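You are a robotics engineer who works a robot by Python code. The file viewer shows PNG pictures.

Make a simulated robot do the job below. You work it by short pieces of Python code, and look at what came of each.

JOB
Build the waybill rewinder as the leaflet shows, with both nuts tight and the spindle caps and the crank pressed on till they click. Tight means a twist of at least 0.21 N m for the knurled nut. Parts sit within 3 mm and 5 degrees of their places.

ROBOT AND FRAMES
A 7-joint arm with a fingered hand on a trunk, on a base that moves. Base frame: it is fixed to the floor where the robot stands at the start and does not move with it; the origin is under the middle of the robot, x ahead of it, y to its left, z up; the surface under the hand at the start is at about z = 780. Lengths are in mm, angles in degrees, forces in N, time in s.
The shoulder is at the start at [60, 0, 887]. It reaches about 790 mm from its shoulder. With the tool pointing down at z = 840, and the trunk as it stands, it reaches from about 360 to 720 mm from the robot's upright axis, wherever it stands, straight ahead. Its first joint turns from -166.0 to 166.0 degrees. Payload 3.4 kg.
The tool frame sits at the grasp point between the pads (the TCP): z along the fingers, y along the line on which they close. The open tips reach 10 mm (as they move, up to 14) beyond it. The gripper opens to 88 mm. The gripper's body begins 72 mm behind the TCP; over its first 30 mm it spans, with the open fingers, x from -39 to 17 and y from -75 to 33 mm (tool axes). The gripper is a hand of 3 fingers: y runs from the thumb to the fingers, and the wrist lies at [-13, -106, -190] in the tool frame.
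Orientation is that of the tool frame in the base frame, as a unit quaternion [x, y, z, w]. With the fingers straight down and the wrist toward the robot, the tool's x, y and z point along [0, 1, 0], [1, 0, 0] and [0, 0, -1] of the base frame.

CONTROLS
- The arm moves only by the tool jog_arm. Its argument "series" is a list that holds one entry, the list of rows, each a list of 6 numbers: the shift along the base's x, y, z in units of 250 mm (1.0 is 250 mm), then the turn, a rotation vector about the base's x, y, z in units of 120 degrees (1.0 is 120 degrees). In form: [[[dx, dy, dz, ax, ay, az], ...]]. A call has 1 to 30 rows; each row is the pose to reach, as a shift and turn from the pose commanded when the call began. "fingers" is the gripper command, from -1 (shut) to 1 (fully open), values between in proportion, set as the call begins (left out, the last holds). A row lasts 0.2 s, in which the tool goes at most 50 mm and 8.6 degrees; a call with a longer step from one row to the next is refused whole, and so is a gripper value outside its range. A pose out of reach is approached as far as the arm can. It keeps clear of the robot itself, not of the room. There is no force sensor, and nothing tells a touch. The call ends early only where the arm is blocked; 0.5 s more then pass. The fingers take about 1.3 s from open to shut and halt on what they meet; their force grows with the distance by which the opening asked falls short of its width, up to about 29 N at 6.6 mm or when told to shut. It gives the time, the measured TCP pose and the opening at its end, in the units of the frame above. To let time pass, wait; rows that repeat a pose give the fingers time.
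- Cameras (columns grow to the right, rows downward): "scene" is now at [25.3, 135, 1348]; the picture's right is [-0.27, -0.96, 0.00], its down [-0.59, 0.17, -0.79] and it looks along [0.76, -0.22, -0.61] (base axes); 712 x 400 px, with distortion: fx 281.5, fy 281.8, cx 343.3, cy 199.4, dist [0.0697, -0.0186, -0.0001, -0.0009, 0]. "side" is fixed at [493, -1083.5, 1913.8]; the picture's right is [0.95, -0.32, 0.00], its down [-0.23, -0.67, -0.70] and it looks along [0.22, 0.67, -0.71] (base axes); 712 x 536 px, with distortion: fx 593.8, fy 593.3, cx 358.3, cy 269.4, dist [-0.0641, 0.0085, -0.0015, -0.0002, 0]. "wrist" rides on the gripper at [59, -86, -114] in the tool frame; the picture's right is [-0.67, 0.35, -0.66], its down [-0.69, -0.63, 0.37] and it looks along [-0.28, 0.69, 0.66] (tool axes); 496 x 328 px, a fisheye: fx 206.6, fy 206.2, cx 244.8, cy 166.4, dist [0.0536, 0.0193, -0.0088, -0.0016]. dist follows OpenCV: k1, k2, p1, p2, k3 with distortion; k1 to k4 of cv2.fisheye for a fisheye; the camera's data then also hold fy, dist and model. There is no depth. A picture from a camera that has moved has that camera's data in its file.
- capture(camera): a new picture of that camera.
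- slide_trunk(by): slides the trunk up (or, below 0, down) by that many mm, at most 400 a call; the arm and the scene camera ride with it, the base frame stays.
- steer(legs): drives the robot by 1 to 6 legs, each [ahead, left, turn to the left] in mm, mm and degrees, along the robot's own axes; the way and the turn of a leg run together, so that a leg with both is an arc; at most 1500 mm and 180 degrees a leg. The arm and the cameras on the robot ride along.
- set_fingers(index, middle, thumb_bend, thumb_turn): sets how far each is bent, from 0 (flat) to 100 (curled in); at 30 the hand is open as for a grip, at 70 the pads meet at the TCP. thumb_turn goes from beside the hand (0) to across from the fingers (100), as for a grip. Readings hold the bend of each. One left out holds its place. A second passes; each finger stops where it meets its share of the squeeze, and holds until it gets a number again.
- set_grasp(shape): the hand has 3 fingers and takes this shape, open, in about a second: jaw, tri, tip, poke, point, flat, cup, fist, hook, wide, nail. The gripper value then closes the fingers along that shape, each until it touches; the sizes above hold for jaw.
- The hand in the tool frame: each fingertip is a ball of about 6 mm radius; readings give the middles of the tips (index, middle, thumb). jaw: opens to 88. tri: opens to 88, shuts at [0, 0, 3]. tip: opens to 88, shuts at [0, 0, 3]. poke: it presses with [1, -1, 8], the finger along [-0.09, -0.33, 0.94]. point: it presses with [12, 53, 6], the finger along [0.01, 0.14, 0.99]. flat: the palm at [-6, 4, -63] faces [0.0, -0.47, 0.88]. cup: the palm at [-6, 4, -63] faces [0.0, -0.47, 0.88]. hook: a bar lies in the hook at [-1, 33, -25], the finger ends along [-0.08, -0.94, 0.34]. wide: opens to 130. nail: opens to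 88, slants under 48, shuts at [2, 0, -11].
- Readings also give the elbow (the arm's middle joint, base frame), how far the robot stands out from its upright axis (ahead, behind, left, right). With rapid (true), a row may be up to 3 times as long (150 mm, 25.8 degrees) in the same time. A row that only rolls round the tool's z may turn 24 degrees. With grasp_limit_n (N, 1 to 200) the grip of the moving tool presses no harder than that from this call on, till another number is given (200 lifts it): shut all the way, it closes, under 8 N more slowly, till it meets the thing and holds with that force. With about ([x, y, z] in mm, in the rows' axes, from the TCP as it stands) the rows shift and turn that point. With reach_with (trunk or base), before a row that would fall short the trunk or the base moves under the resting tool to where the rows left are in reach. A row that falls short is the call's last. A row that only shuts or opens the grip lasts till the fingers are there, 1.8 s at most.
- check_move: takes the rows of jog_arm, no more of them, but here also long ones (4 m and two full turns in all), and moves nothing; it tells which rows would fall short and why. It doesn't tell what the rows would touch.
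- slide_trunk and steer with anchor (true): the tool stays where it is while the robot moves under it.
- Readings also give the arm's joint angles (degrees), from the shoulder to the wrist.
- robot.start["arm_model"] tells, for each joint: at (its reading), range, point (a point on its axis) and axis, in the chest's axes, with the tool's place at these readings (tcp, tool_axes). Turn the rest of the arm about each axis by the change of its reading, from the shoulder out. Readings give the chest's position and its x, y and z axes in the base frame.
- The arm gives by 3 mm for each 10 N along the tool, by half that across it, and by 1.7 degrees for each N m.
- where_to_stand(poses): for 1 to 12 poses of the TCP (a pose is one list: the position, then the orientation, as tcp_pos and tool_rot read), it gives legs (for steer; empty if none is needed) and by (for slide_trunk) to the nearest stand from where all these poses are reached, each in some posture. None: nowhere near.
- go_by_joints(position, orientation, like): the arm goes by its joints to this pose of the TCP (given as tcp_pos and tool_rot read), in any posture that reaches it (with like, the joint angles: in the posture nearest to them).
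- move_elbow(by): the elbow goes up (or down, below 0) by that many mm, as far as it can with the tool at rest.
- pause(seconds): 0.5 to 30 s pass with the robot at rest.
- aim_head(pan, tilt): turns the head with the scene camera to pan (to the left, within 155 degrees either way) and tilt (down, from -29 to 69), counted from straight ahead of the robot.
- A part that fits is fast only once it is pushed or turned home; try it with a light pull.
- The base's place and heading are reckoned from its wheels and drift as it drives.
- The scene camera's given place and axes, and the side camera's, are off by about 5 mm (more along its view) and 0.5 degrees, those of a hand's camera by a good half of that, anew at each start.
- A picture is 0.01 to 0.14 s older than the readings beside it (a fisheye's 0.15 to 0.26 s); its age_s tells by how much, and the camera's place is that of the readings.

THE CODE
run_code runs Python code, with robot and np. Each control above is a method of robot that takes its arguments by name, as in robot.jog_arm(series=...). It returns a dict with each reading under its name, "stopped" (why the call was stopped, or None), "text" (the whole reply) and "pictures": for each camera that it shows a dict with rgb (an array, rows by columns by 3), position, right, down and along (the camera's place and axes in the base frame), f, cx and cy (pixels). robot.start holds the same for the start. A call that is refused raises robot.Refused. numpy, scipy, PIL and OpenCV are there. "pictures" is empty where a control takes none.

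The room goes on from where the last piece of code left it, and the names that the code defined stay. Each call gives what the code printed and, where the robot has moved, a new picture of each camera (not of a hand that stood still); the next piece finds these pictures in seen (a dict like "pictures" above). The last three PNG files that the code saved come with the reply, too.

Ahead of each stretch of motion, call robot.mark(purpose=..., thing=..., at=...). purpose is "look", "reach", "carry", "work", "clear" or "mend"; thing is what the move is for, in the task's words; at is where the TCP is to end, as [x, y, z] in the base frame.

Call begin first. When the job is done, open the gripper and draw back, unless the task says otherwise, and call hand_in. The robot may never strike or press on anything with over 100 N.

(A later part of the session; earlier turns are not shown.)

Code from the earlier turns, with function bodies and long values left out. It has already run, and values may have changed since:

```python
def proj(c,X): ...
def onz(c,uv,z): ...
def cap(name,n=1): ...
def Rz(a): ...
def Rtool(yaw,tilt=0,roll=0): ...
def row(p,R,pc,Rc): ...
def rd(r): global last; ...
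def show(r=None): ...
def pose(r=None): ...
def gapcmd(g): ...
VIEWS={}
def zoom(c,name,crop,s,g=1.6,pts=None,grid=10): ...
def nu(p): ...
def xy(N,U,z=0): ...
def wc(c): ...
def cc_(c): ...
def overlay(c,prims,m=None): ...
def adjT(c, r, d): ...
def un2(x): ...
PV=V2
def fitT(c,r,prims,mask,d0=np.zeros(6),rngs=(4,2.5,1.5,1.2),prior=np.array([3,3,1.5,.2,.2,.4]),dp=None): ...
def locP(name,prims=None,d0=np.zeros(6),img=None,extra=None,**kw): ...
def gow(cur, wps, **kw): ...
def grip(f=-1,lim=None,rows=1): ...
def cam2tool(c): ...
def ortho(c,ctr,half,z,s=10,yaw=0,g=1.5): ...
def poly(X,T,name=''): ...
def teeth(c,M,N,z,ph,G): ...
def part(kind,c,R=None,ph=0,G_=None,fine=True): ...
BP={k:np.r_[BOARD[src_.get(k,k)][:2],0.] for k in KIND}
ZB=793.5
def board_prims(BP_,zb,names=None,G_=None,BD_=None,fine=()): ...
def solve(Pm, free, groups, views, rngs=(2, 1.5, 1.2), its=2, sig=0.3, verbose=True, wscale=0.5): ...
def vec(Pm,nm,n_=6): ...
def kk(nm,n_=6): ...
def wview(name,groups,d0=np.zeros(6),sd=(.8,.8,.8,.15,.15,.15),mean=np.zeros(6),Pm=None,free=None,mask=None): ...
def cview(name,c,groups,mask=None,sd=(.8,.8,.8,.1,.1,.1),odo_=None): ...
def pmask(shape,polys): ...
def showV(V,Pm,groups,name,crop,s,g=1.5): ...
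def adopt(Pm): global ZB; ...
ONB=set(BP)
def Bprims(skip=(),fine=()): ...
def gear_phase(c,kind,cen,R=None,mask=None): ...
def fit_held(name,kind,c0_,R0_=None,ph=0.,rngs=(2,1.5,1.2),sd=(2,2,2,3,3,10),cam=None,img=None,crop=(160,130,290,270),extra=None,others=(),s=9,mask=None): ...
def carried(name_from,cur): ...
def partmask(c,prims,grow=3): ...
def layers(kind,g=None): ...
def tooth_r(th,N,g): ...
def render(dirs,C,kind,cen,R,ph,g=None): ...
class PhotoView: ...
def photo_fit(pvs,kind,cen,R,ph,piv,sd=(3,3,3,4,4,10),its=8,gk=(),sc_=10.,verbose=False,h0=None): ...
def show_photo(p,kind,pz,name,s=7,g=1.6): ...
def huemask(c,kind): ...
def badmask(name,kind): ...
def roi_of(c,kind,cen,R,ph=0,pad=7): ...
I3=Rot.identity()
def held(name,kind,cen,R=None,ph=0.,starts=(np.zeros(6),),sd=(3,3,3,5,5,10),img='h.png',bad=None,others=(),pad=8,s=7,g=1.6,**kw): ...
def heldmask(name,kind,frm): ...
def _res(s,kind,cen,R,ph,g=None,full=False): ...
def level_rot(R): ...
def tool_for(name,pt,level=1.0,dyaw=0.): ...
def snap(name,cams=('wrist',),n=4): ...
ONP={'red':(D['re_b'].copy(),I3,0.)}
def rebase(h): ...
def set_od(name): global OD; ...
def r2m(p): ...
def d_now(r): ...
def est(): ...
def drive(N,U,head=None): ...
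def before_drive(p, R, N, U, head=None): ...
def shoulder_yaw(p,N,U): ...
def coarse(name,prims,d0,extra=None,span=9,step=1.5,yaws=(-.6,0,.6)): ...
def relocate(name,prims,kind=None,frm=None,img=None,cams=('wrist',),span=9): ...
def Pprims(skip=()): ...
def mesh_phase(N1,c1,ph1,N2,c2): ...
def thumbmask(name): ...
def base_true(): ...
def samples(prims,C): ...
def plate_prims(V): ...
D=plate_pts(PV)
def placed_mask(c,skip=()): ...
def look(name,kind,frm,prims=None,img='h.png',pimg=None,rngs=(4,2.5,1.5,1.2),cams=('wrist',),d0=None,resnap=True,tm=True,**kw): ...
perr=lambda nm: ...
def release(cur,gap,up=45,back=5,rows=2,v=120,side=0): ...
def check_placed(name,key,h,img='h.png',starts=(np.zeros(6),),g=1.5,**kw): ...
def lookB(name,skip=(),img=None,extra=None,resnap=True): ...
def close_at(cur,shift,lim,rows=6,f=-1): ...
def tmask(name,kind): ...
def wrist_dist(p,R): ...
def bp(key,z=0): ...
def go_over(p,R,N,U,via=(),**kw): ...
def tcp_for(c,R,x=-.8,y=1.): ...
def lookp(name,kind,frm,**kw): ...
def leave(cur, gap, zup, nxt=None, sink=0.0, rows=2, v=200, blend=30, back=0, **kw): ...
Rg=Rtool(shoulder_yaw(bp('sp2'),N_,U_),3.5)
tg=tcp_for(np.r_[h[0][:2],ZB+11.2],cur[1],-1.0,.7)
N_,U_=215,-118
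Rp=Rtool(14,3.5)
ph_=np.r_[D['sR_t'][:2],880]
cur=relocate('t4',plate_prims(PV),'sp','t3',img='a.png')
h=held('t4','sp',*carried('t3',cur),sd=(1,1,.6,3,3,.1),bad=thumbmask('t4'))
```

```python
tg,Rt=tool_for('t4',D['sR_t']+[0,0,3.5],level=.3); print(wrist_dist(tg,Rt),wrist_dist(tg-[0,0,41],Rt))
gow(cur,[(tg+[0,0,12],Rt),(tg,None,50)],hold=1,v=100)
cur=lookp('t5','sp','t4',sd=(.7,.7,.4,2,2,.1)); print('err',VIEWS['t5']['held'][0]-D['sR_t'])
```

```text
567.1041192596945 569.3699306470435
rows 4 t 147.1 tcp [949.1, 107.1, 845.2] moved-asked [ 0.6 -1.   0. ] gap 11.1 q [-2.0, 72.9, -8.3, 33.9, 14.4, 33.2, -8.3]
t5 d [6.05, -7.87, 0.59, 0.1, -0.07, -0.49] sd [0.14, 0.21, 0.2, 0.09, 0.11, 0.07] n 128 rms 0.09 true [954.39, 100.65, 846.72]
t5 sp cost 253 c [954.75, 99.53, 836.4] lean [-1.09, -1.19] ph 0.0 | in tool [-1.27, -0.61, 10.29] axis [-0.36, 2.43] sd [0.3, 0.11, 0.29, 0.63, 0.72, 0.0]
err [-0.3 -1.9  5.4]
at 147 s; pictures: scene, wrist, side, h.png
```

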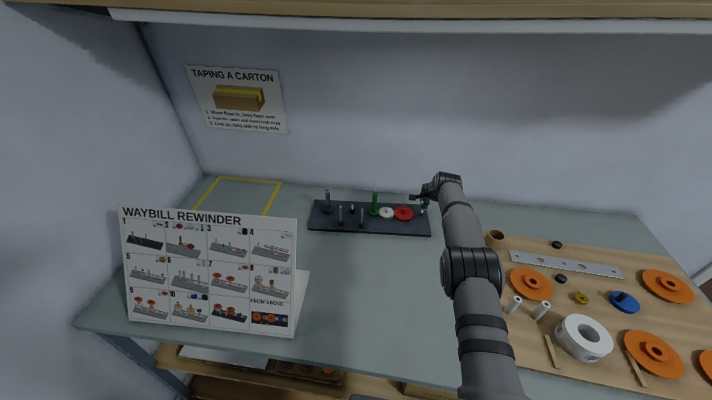

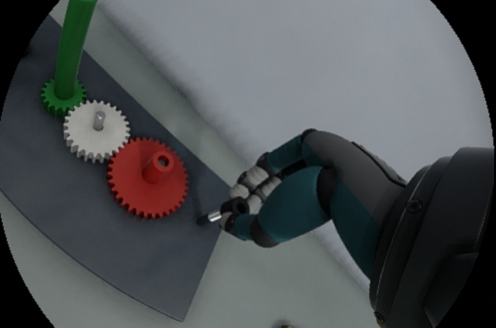

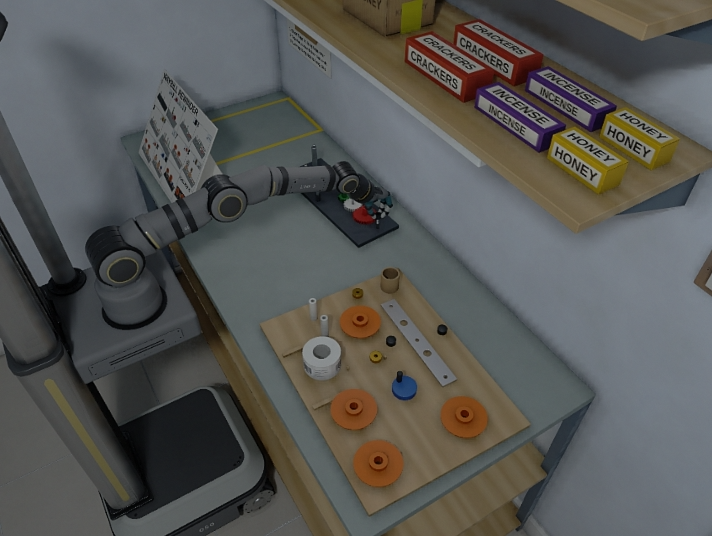

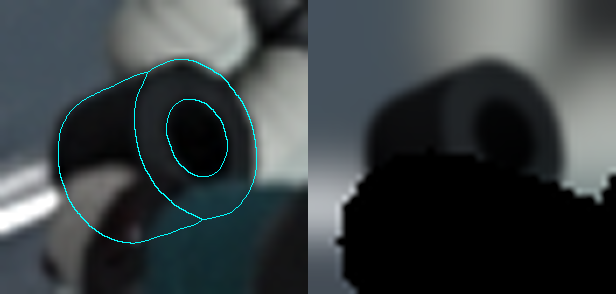

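```python
def nudge(name,pt,v=15,level=0.):
    tg,Rt=tool_for(name,pt,level=level); return gow(VIEWS[name]['true'],[(tg,Rt)],v=v,hold=1)
nudge('t5',D['sR_t']+[0,0,1.3])
cur=lookp('t6','sp','t5',sd=(.7,.7,.4,2,2,.1)); print('err',VIEWS['t6']['held'][0]-D['sR_t'])
v=VIEWS['t6']; zoom(v['cam'],'a.png',(180,170,270,250),11,1.8,overlay(v['cam'],plate_prims(PV)+part('sp',*v['held'])));
```

```text
rows 2 t 147.9 tcp [949.5, 111.0, 841.7] moved-asked [0.1 2.  0.6] gap 11.1 q [-2.1, 75.1, -8.8, 30.2, 14.1, 35.1, -7.2]
t6 d [5.29, -7.51, 1.05, 0.13, -0.07, -0.53] sd [0.14, 0.22, 0.2, 0.09, 0.11, 0.07] n 125 rms 0.1 true [955.59, 102.88, 842.83]
t6 sp cost 245 c [955.87, 101.74, 832.5] lean [-0.66, -1.14] ph 0.0 | in tool [-1.25, -0.58, 10.3] axis [-0.5, 2.21] sd [0.25, 0.12, 0.27, 0.76, 0.77, 0.0]
err [0.8 0.3 1.5]
at 148 s; pictures: scene, wrist, side, h.png, a.png
```

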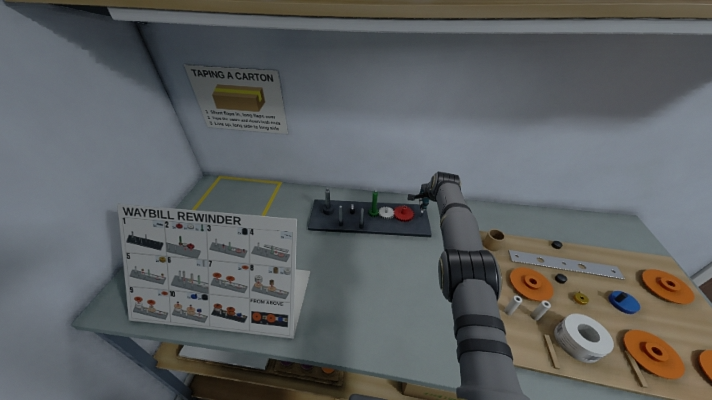

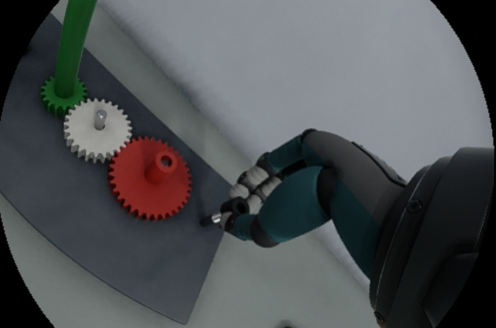

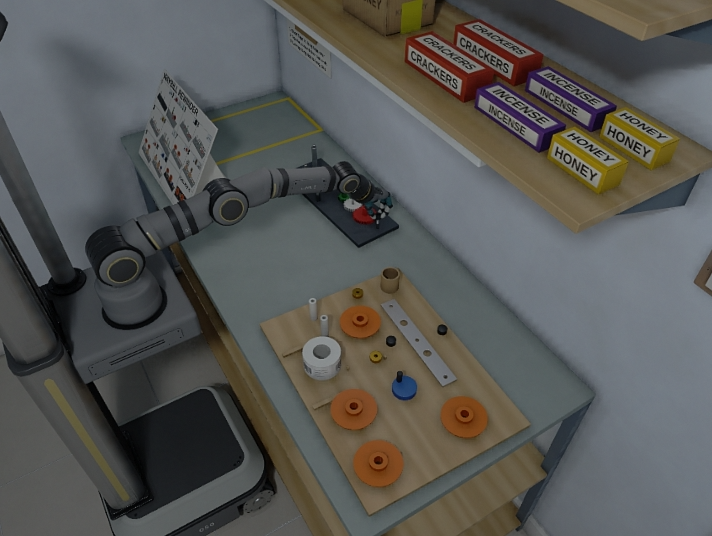

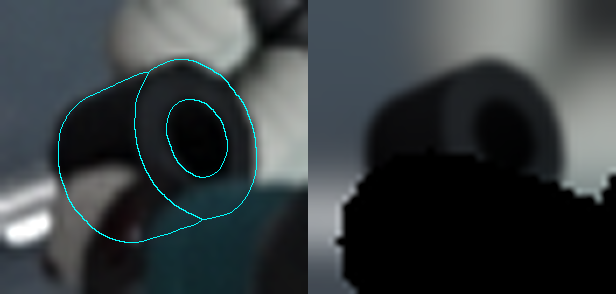

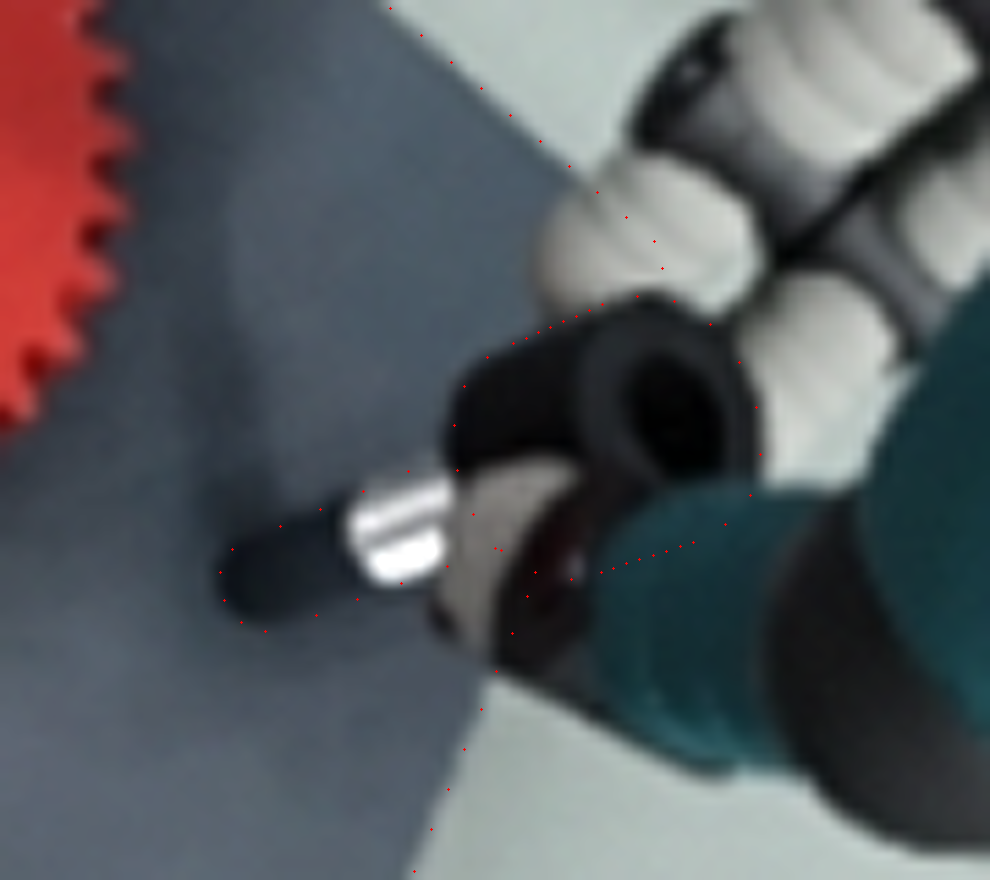

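```python
gow(cur,[(cur[0]+[-.6,-.2,-1],None),(cur[0]+[-.6,-.2,-9],None)],v=12,hold=1,blend=.3)
cur=lookp('t7','sp','t6',sd=(.7,.7,1.5,2,2,.1)); print('err',VIEWS['t7']['held'][0]-D['sR_t'])
```

```text
rows 4 t 148.9 tcp [947.8, 110.1, 832.8] moved-asked [-1.1 -0.7  0.1] gap 11.1 q [-2.2, 75.5, -8.6, 31.3, 14.2, 33.6, -7.5]
t7 d [6.78, -5.93, 1.9, 0.09, -0.05, -0.4] sd [0.12, 0.22, 0.2, 0.08, 0.11, 0.07] n 119 rms 0.1 true [954.1, 103.55, 833.93]
t7 sp cost 205 c [953.94, 102.54, 824.01] lean [-0.09, -1.32] ph 0.0 | in tool [-1.01, -0.96, 9.88] axis [-0.83, 2.79] sd [0.35, 0.11, 0.35, 0.58, 0.71, 0.0]
err [-1.1  1.1 -7. ]
at 149 s; pictures: scene, wrist, side, h.png
```

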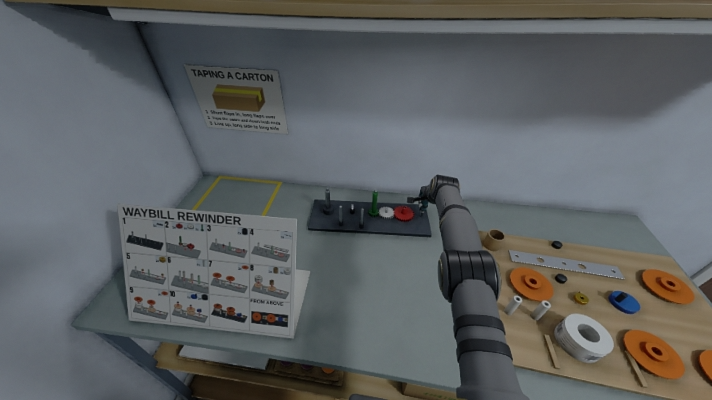

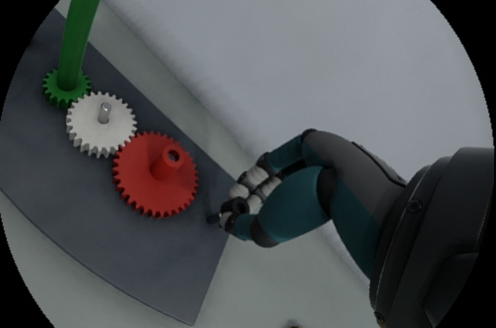

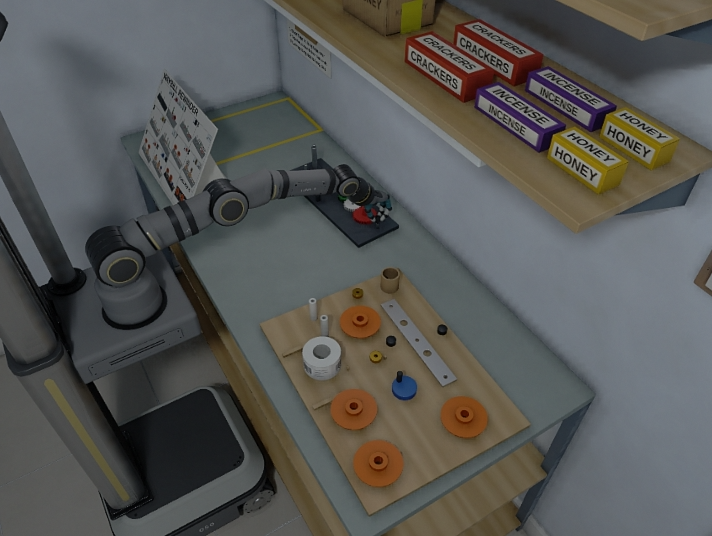

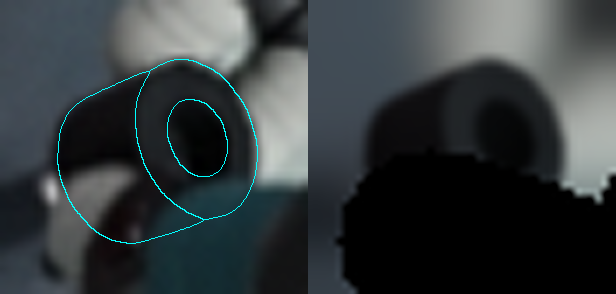

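```python
gow(cur,[(np.r_[cur[0][:2]+[.5,-.8],793.9+10.6],None)],v=45,hold=1)
snap('t8'); v=VIEWS['t8']; c=adjT(wc(v['wrist']),v['r'],d_now(v['r']))
cur=locP('t8',None,d_now(v['r']),extra=placed_mask(c)|partmask(c,part('sp',*carried('t7',cur)),5),prior=np.array([3,3,1.5,.12,.12,.3])); set_od('t8')
print(carried('t7',cur)[0]-D['sR_b'])
zoom(v['cam'],'a.png',(180,160,290,250),9,1.8,overlay(v['cam'],part('sp',D['sR_b'])));
am=robot.start['arm_model']; print(am)
```

```text
rows 4 t 150.5 tcp [949.3, 110.5, 804.5] moved-asked [1.  1.2 1.1] gap 10.3 q [-1.8, 80.0, -8.3, 28.2, 14.1, 32.1, -7.5]
t8 d [6.37, -6.69, -1.57, 0.08, 0.0, -0.51] sd [0.11, 0.24, 0.19, 0.09, 0.11, 0.07] n 97 rms 0.11 true [954.66, 102.66, 804.85]
[-0.6  0.2  1. ]
{'at': [-42.25, 18.96, 5.67, 29.48, -28.78, 102.57, 33.43], 'range': [[-164.0, 164.0], [-84.0, 118.0], [-147.0, 147.0], [2.0, 147.0], [-164.0, 164.0], [-115.0, 115.0], [-172.0, 172.0]], 'point': [[60.3, -0.7, -153.2], [60.4, -0.8, 0.3], [79.2, 16.2, 74.2], [144.7, 80.0, 235.5], [181.7, 116.0, 327.1], [291.5, 229.4, 467.5], [333.6, 229.5, 411.6]], 'axis': [[-0.0005, 0.0009, -1.0], [-0.6723, 0.7402, 0.001], [0.241, 0.2176, 0.9458], [-0.7382, 0.6738, 0.0331], [0.5199, 0.537, 0.6644], [-0.44, 0.8349, -0.3305], [0.6015, 0.0008, -0.7989]], 'slides': [False, False, False, False, False, False, False], 'tcp': [397.3, 242.3, 277.6], 'tool_axes': [[0.0, 1.0, 0.001], [1.0, 0.0, -0.0004], [-0.0004, 0.001, -1.0]]}
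at 150 s; pictures: scene, wrist, side, a.png
```

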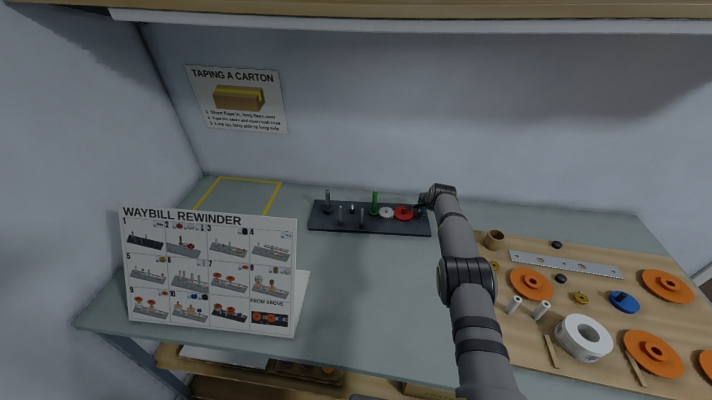

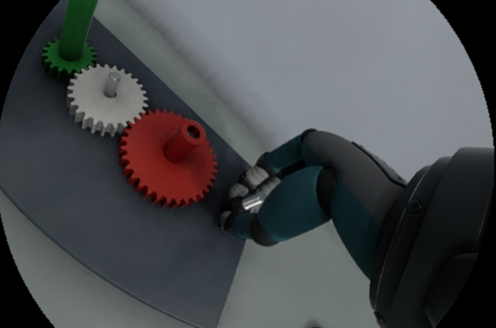

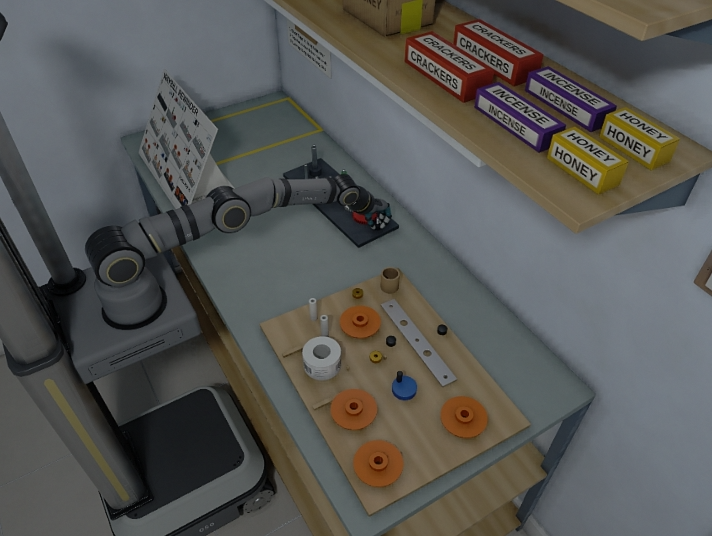

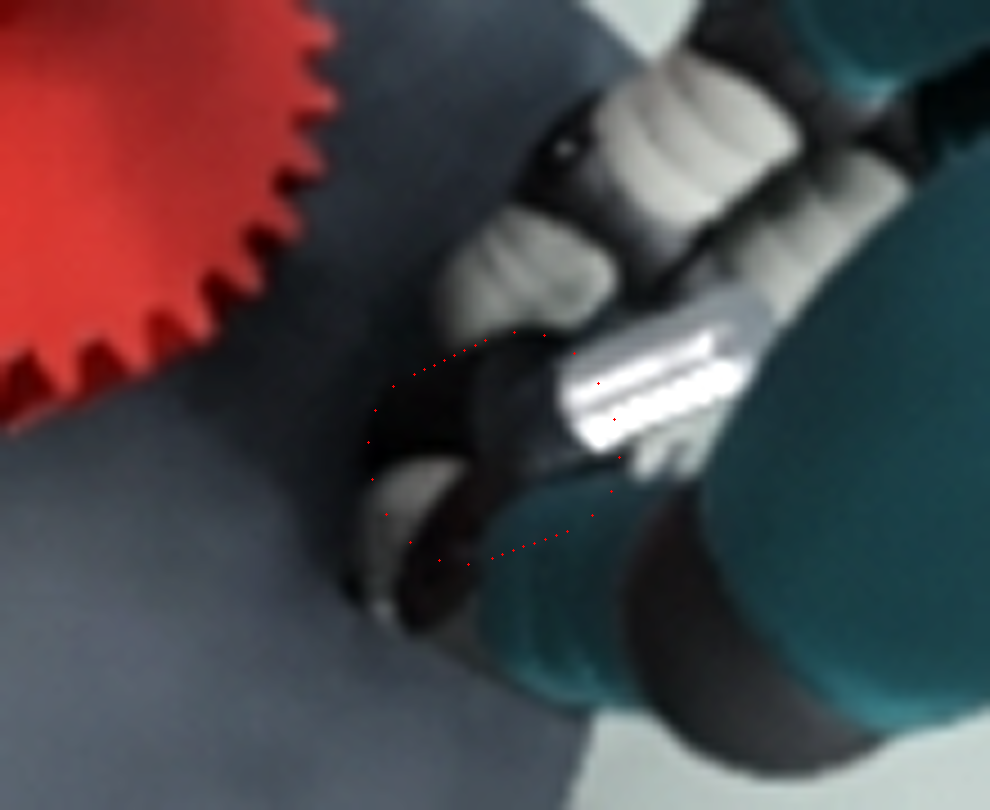

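```python
def chk(poses,N=None,U=None):
    ps=[before_drive(p,R,N,U) if N is not None else (p,R) for p,R in poses]
    rows=[[float(a) for a in row(p,R,cur[0],cur[1])] for p,R in ps]
    return robot.check_move(series=[rows])['text']
BRC=np.r_[BP['bridge'][:2],ZB]+Rz(BP['bridge'][2]).apply([0,-44.7,0]); print(nu(BRC))
for (n_,u_,y1) in [(640,-90,120),(640,-90,100),(620,-60,120),(660,-100,110)]:
    P=[(cur[0]+[0,0,70],cur[1]),(BRC+[0,0,90],Rtool(9.7)),(BRC+[0,0,9],Rtool(9.7)),(BRC+[0,0,90],Rtool(9.7)),(xy(730,-300,885),Rtool(60)),(xy(n_,u_,860),Rtool(y1)),(xy(n_,u_,792),Rtool(y1)),(xy(n_,u_,830),Rtool(y1)),(xy(n_,u_,830),Rtool(y1-60)),(xy(n_,u_,830),Rtool(y1-120)),(xy(n_,u_,830),Rtool(y1-180)),(xy(n_,u_,792),Rtool(y1-180)),(xy(n_,u_,870),Rtool(y1-180)),(xy(800,-200,930),Rtool(17))]
    print(n_,u_,y1,chk(P,208,-215))
```

```text
[ 815.1 -499.5  793.1]
640 -90 120 every row is in reach
fingertips at the last pose, as now bent (base frame): [[807.0, 84.0, 925.0], [811.0, 70.0, 925.0], [788.0, 73.0, 926.0]]
640 -90 100 every row is in reach
fingertips at the last pose, as now bent (base frame): [[807.0, 84.0, 925.0], [811.0, 70.0, 925.0], [788.0, 73.0, 926.0]]
620 -60 120 every row is in reach
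fingertips at the last pose, as now bent (base frame): [[807.0, 84.0, 925.0], [811.0, 70.0, 925.0], [788.0, 73.0, 926.0]]
660 -100 110 every row is in reach
fingertips at the last pose, as now bent (base frame): [[807.0, 84.0, 925.0], [811.0, 70.0, 925.0], [788.0, 73.0, 926.0]]
at 150 s; pictures: scene, wrist, side
```

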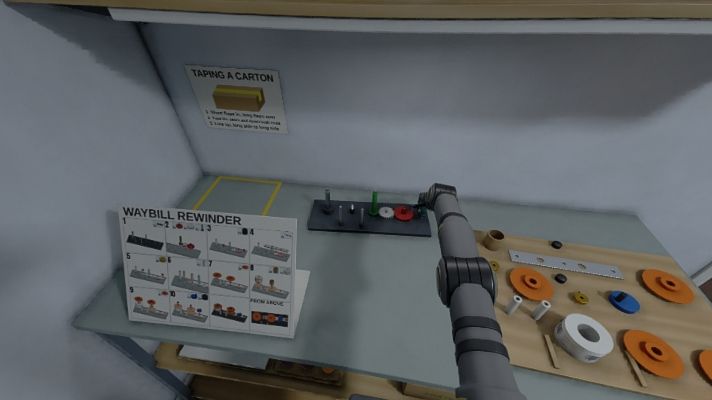

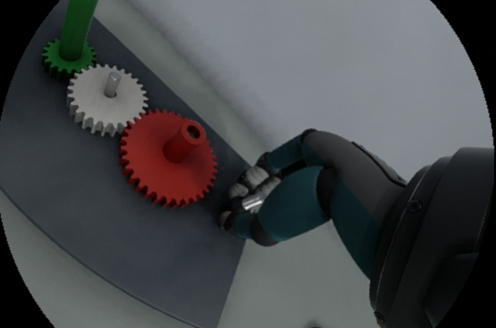

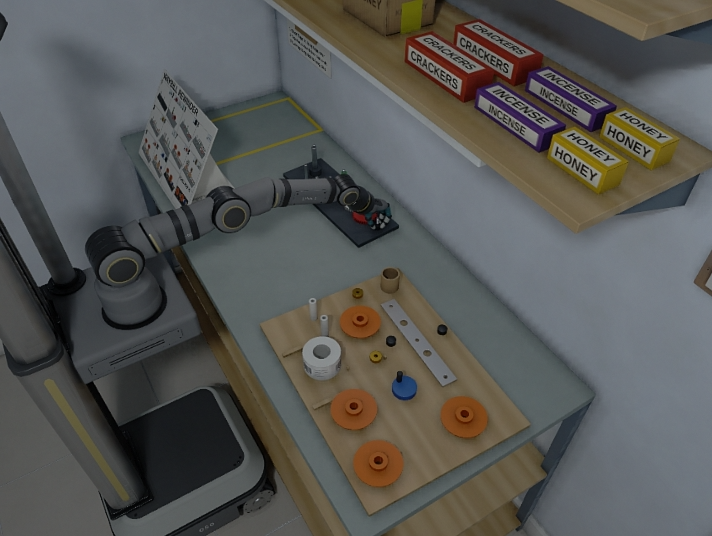

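```python
robot.mark(purpose='clear',thing='second spacer',at=np.r_[cur[0][:2],885].round().tolist())
N_,U_=208,-215
Rg=Rtool(9.7); ph_=BRC+[0,0,92]
pb,Rb=before_drive(ph_,Rg,N_,U_)
leave(cur,32,888,(pb,Rb),sink=.5,back=8,blend=20)
ONP['sp2']=(D['sR_b'].copy(),I3,0.)
robot.mark(purpose='reach',thing='bridge',at=(BRC+[0,0,9]).round().tolist())
r=rd(robot.set_grasp(shape='nail')); show(r); print(r['fingertips'])
drive(N_,U_)
cur=relocate('b1',Bprims(),img='a.png'); print(nu(cur[0]))
c=cc_(cap('scene',4)); zoom(c,'b.png',(290,185,435,250),8,1.8);
```

```text
t 155.6 tcp [880.6, -213.1, 882.9] rot [0.641, 0.767, 0.001, 0.0] gap 32.9 bend [55.0, 56.0, 55.0, 100.0] 
  q [38.4, 53.3, 8.5, 61.2, 21.1, 35.5, -46.2] base [226.4, -76.4, 13.5] chest [227.7, -75.2, 1039.0] stopped None
t 156.5 tcp [880.6, -213.1, 882.9] rot [0.641, 0.767, 0.001, 0.0] gap 82.6 bend [31.0, 90.0, 33.0, 98.0] 
  q [38.4, 53.3, 8.5, 61.2, 21.1, 35.5, -46.2] base [226.4, -76.4, 13.5] chest [227.7, -75.2, 1039.0] stopped None
[[0.0, 48.8, 2.0], [-7.7, -3.0, -36.2], [0.5, -49.3, 2.7]]
drove [-2.0, -90.1] 0.0 -> nu [ 207.3 -213.3] 12.89 t 157.9 None
b1 d [3.5, -7.43, 1.12, -0.19, -0.07, -0.59] sd [0.15, 0.08, 0.1, 0.03, 0.1, 0.02] n 592 rms 0.28 true [902.36, -305.13, 883.93]
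  drift [0.74, -1.19, 2.68, -0.24, -0.07, -0.08]
  base [ 208.1 -213.8] 12.81
[ 813.2 -496.   883.9]
at 158 s; pictures: scene, wrist, side, a.png, b.png
```

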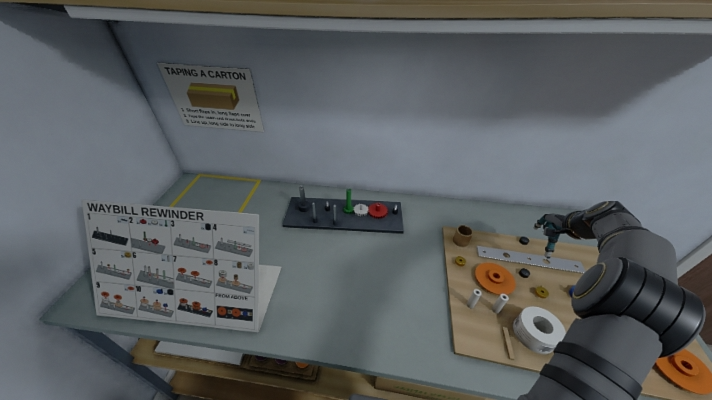

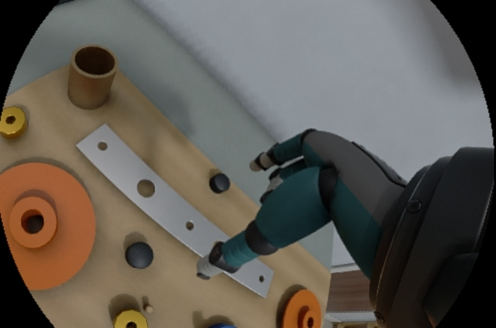

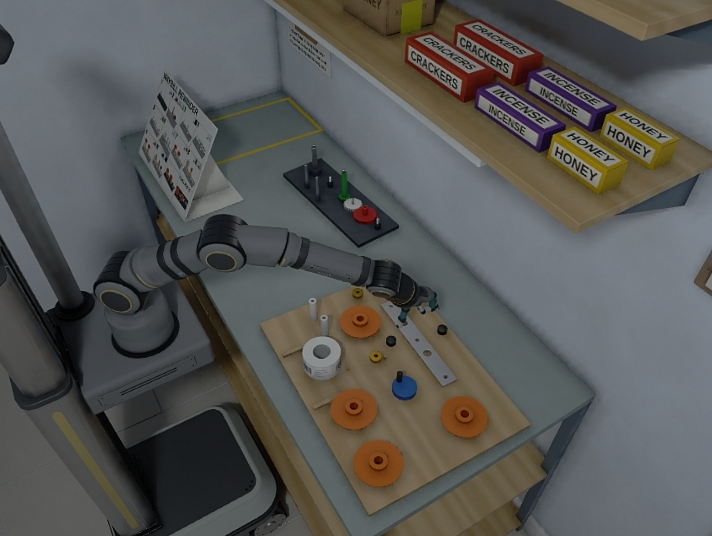

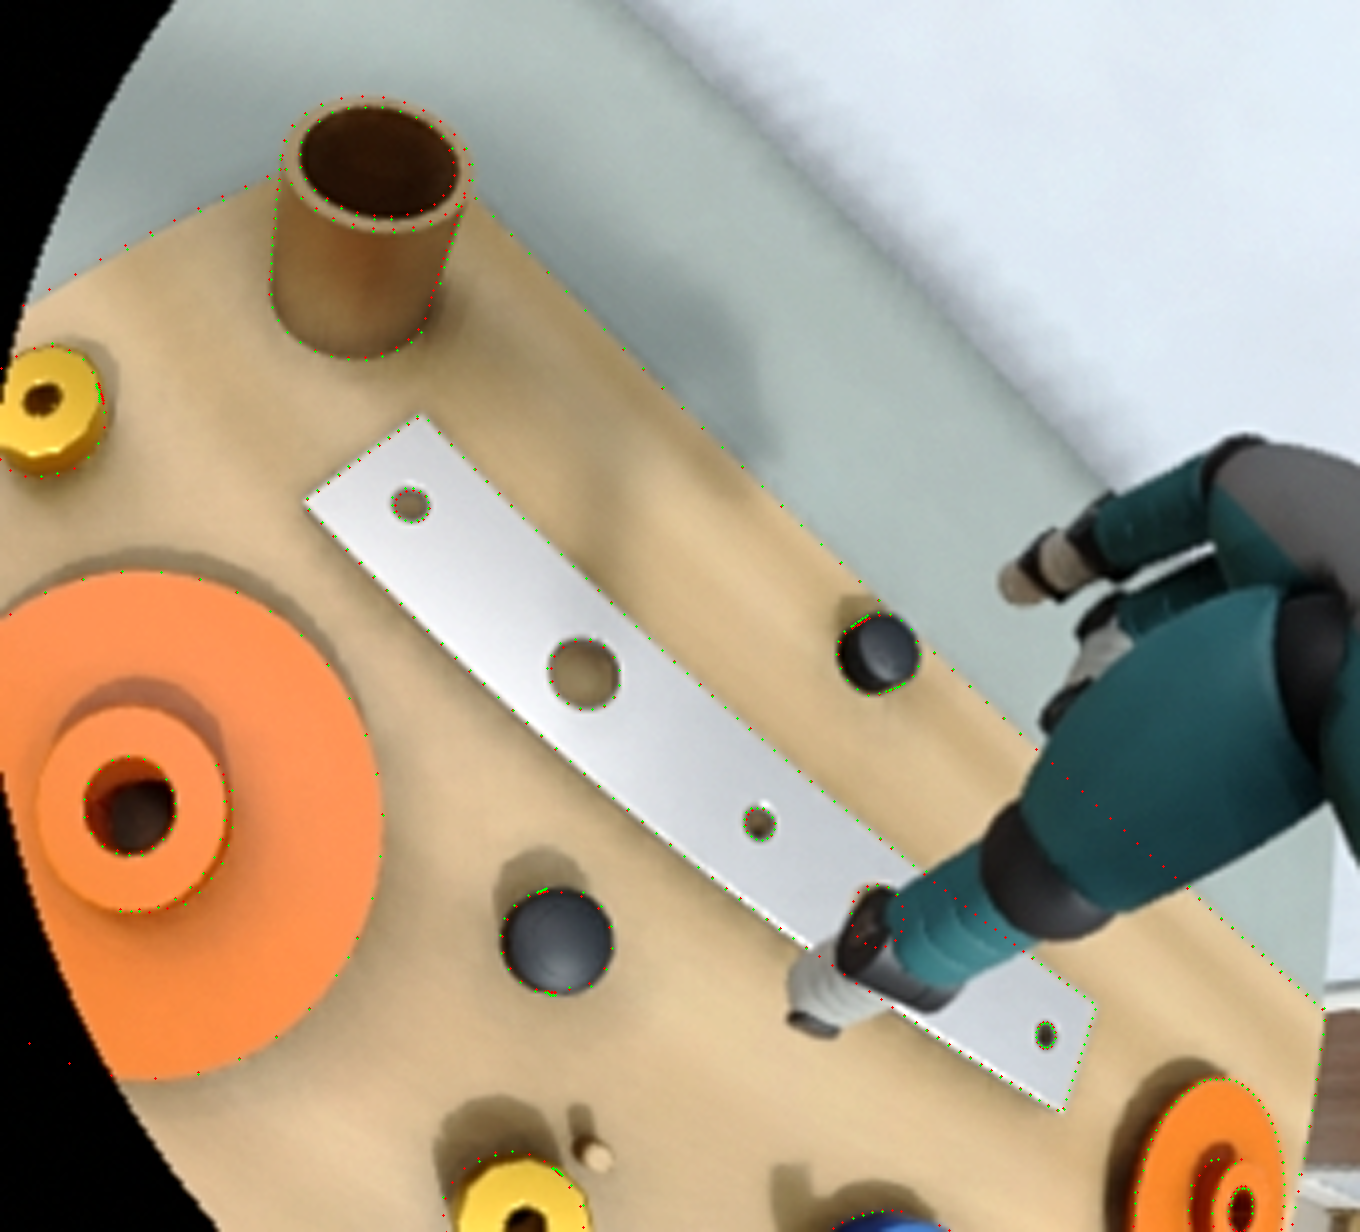

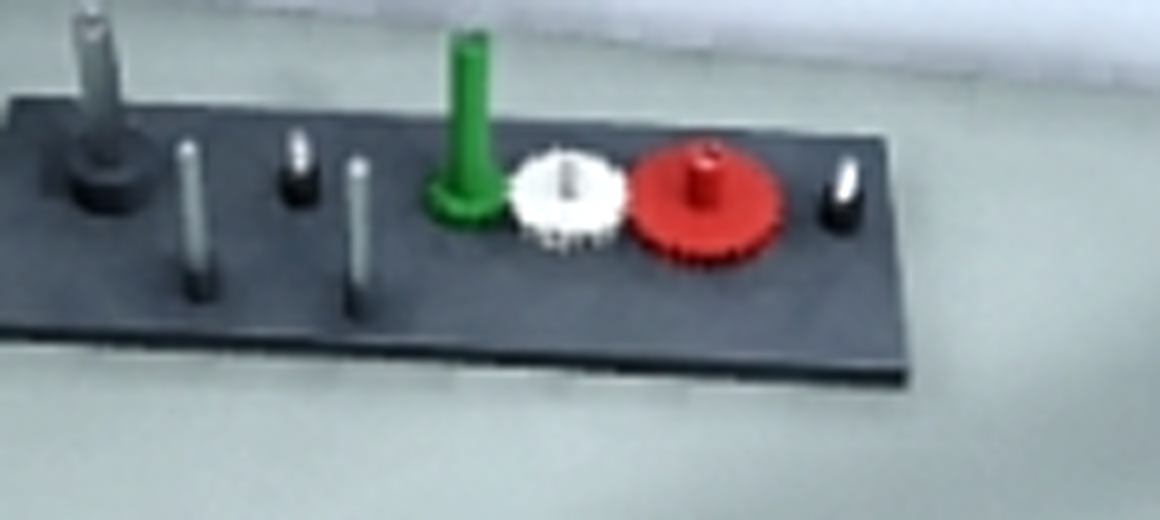

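```python
tg=tcp_for(BRC+[0,0,16],Rg,.4,0)
gow(cur,[(tg+[0,0,30],Rg),(tg,None,60)],hold=1,fingers=gapcmd(48),v=120)
print(last['fingertips'],last['bend'])
cur=lookB('b2',img='a.png'); print(tg-cur[0])
v=VIEWS['b2']; zoom(v['cam'],'b.png',(190,150,310,280),9,1.8,[(proj(v['cam'],cur[0]+cur[1].apply(np.array(last['fingertips']))),(0,255,0))]);
```

```text
rows 6 t 159.6 tcp [901.2, -302.7, 808.6] moved-asked [-0.4 -1.1  1.6] gap 48.3 q [39.8, 62.7, 10.9, 59.3, 21.9, 28.8, -50.9]
[[0.2, 30.1, -10.1], [-7.4, -2.5, -39.7], [-0.1, -30.8, -10.4]] [54.0, 93.0, 38.0, 100.0]
b2 d [3.71, -6.9, 1.35, -0.04, -0.06, -0.58] sd [0.06, 0.05, 0.08, 0.03, 0.08, 0.02] n 376 rms 0.25 true [905.46, -309.49, 809.37]
[-0.4  1.  -0.2]
at 160 s; pictures: scene, wrist, side, a.png, b.png
```

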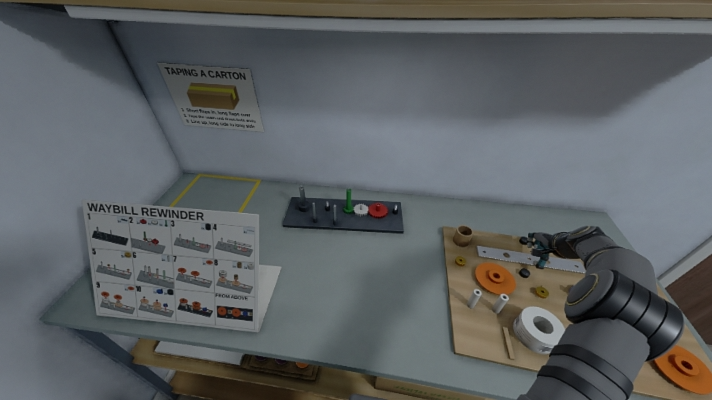

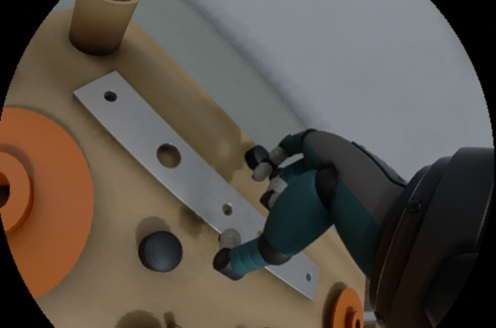

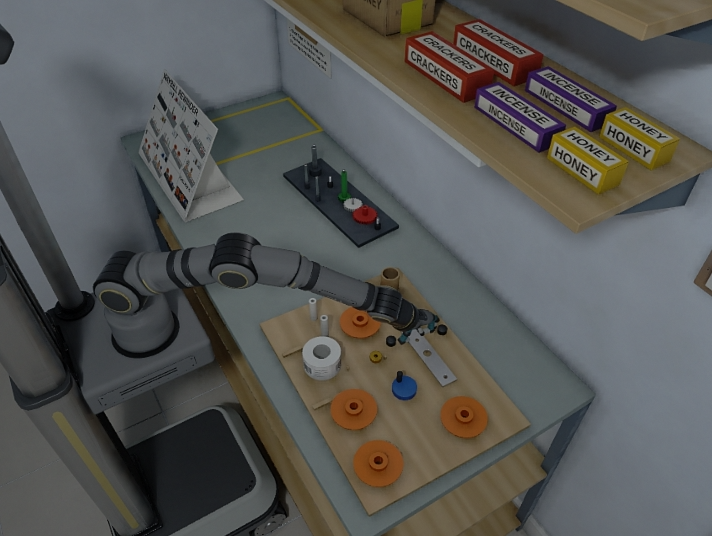

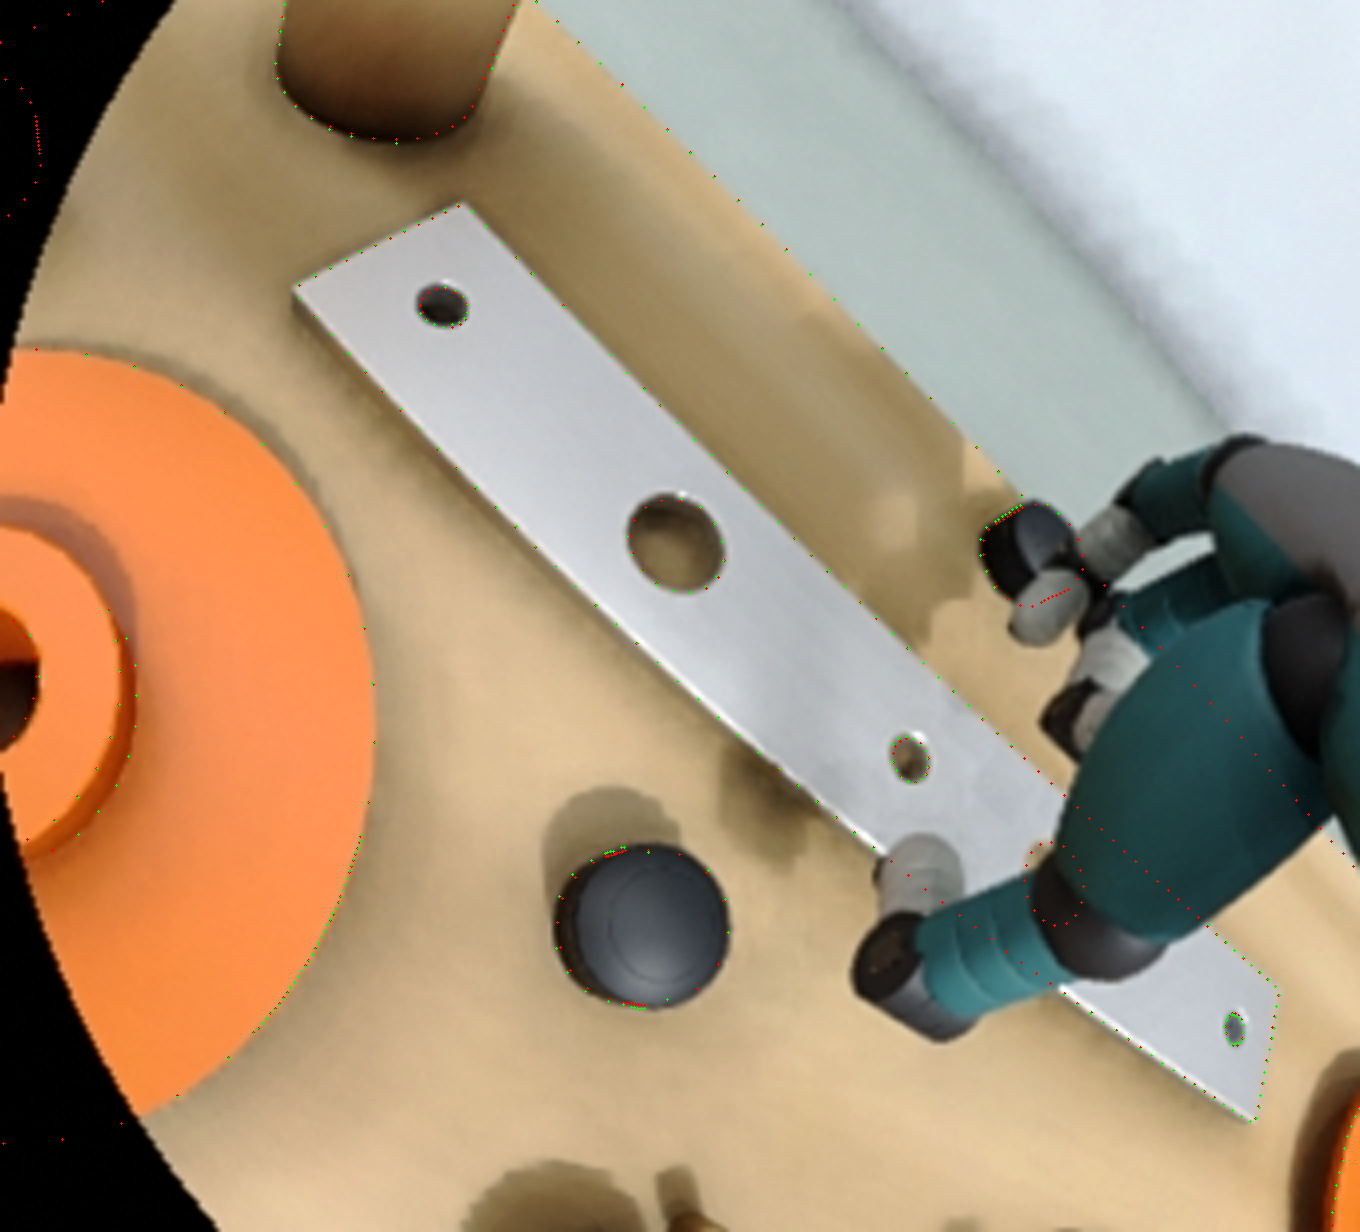

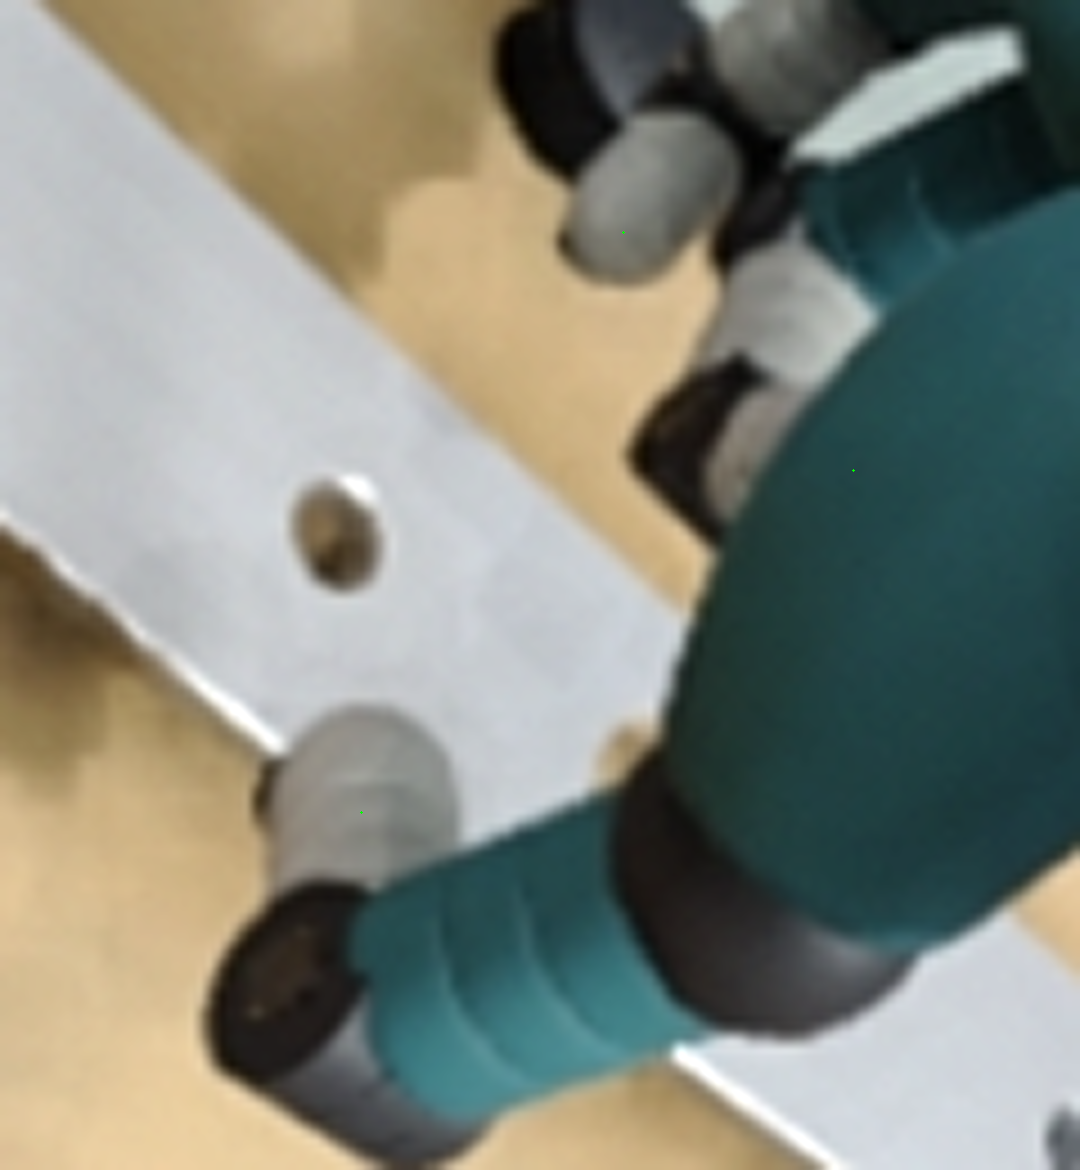

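```python
def on_tool_x(v,uv,x):
    c=v['cam']; tp,tR=v['true']; far=onz(c,np.array([uv]),c['position'][2]-100)[0] if np.ndim(onz(c,np.array([uv]),c['position'][2]-100))>1 else onz(c,np.array([uv]),c['position'][2]-100)
    a=tR.inv().apply(c['position']-tp); b=tR.inv().apply(far-tp); t=(x-a[0])/(b[0]-a[0]); return np.round(a+t*(b-a),1)
for nm,px,x in [('thumb DIP',(290,970),6),('thumb nail',(258,800),4),('thumb tip',(362,812),0),('index DIP',(760,150),6),('index nail',(562,243),4),('index tip',(623,232),0),('index PIP',(850,-90),6)]:
    print(nm,on_tool_x(v,(190+px[0]/9-.5,150+px[1]/9-.5),x))
print('cap2',cur[1].inv().apply(bp('cap2',13.7)-cur[0]),'cap1',cur[1].inv().apply(bp('cap1',13.7)-cur[0]))
hb=fit_held('b2','bridge',bp('bridge'),I3,BP['bridge'][2],sd=(2,2,.3,.1,.1,1),img=None)
print(cur[1].inv().apply(hb[0]+Rz(hb[2]).apply([0,-44.7,0])-cur[0]))
```

```text
thumb DIP [  6.  -47.7 -21.3]
thumb nail [  4.  -31.6  -3.6]
thumb tip [ -0.  -30.9 -10.6]
index DIP [  6.   21.4 -34.2]
index nail [ 4.  26.2 -7.5]
index tip [ 0.  30.7 -9.6]
index PIP [  6.   56.6 -33.9]
cap2 [-2.4 69.5  2.7] cap1 [ 27.4 -56.4   2.3]
views [('b2', 179, 0.17)]
b2 bridge c [912.37, -351.72, 793.27] tilt [-0.02, 0.05] ph 189.67 in tool [-42.78, -0.38, 16.14] axis in tool [-0.01, 0.15] sd [0.12, 0.12, 0.13, 0.07, 0.09, 0.06]
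[ 1.9 -0.3 16.1]
at 160 s; pictures: none, as the robot has not moved
```

```python
BRC=hb[0]+Rz(hb[2]).apply([0,-44.7,0]); BRC[2]=ZB
tg=tcp_for(BRC+[0,0,-5.3],Rtool(hb[2]-180),.1,-.3)
gow(cur,[(tg+[0,0,8],Rtool(hb[2]-180),50),(tg,None,20)],hold=0,blend=3)
print(last['fingertips'],last['bend'])
r=grip(-1,12)
cur=lookB('b3',skip=('bridge',),img='a.png'); print(tg-cur[0])
hb=fit_held('b3','bridge',hb[0],I3,hb[2],sd=(2,2,2,2,2,2),img=None)
v=VIEWS['b3']; zoom(v['cam'],'b.png',(190,150,310,280),9,1.8,[(proj(v['cam'],cur[0]+cur[1].apply(np.array(last['fingertips']))),(0,255,0))]+overlay(v['cam'],part('bridge',*hb)));
```

```text
rows 4 t 160.7 tcp [901.9, -300.6, 787.7] moved-asked [1.  0.3 0.6] gap 48.3 q [40.1, 65.1, 11.7, 59.0, 22.0, 26.9, -52.1]
[[0.2, 30.1, -10.1], [-7.4, -2.5, -39.7], [-0.1, -30.8, -10.4]] [54.0, 93.0, 38.0, 100.0]
t 161.5 gap 38.3 tips [[1.1, 24.7, -10.2], [-7.4, -2.5, -39.7], [1.5, -25.1, -11.9]] tcp [902.1, -300.7, 787.3] None
b3 d [4.43, -5.26, -0.11, -0.0, -0.03, -0.33] sd [0.08, 0.09, 0.12, 0.04, 0.08, 0.05] n 143 rms 0.24 true [905.06, -307.3, 788.57]
[ 0.1 -0.4 -0.7]
views [('b3', 176, 0.17)]
b3 bridge c [912.76, -351.13, 793.73] tilt [-0.17, 0.06] ph 189.78 in tool [-44.51, 0.07, -5.16] axis in tool [0.09, 0.09] sd [0.15, 0.12, 0.13, 0.08, 0.23, 0.07]
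at 161 s; pictures: scene, wrist, side, a.png, b.png
```

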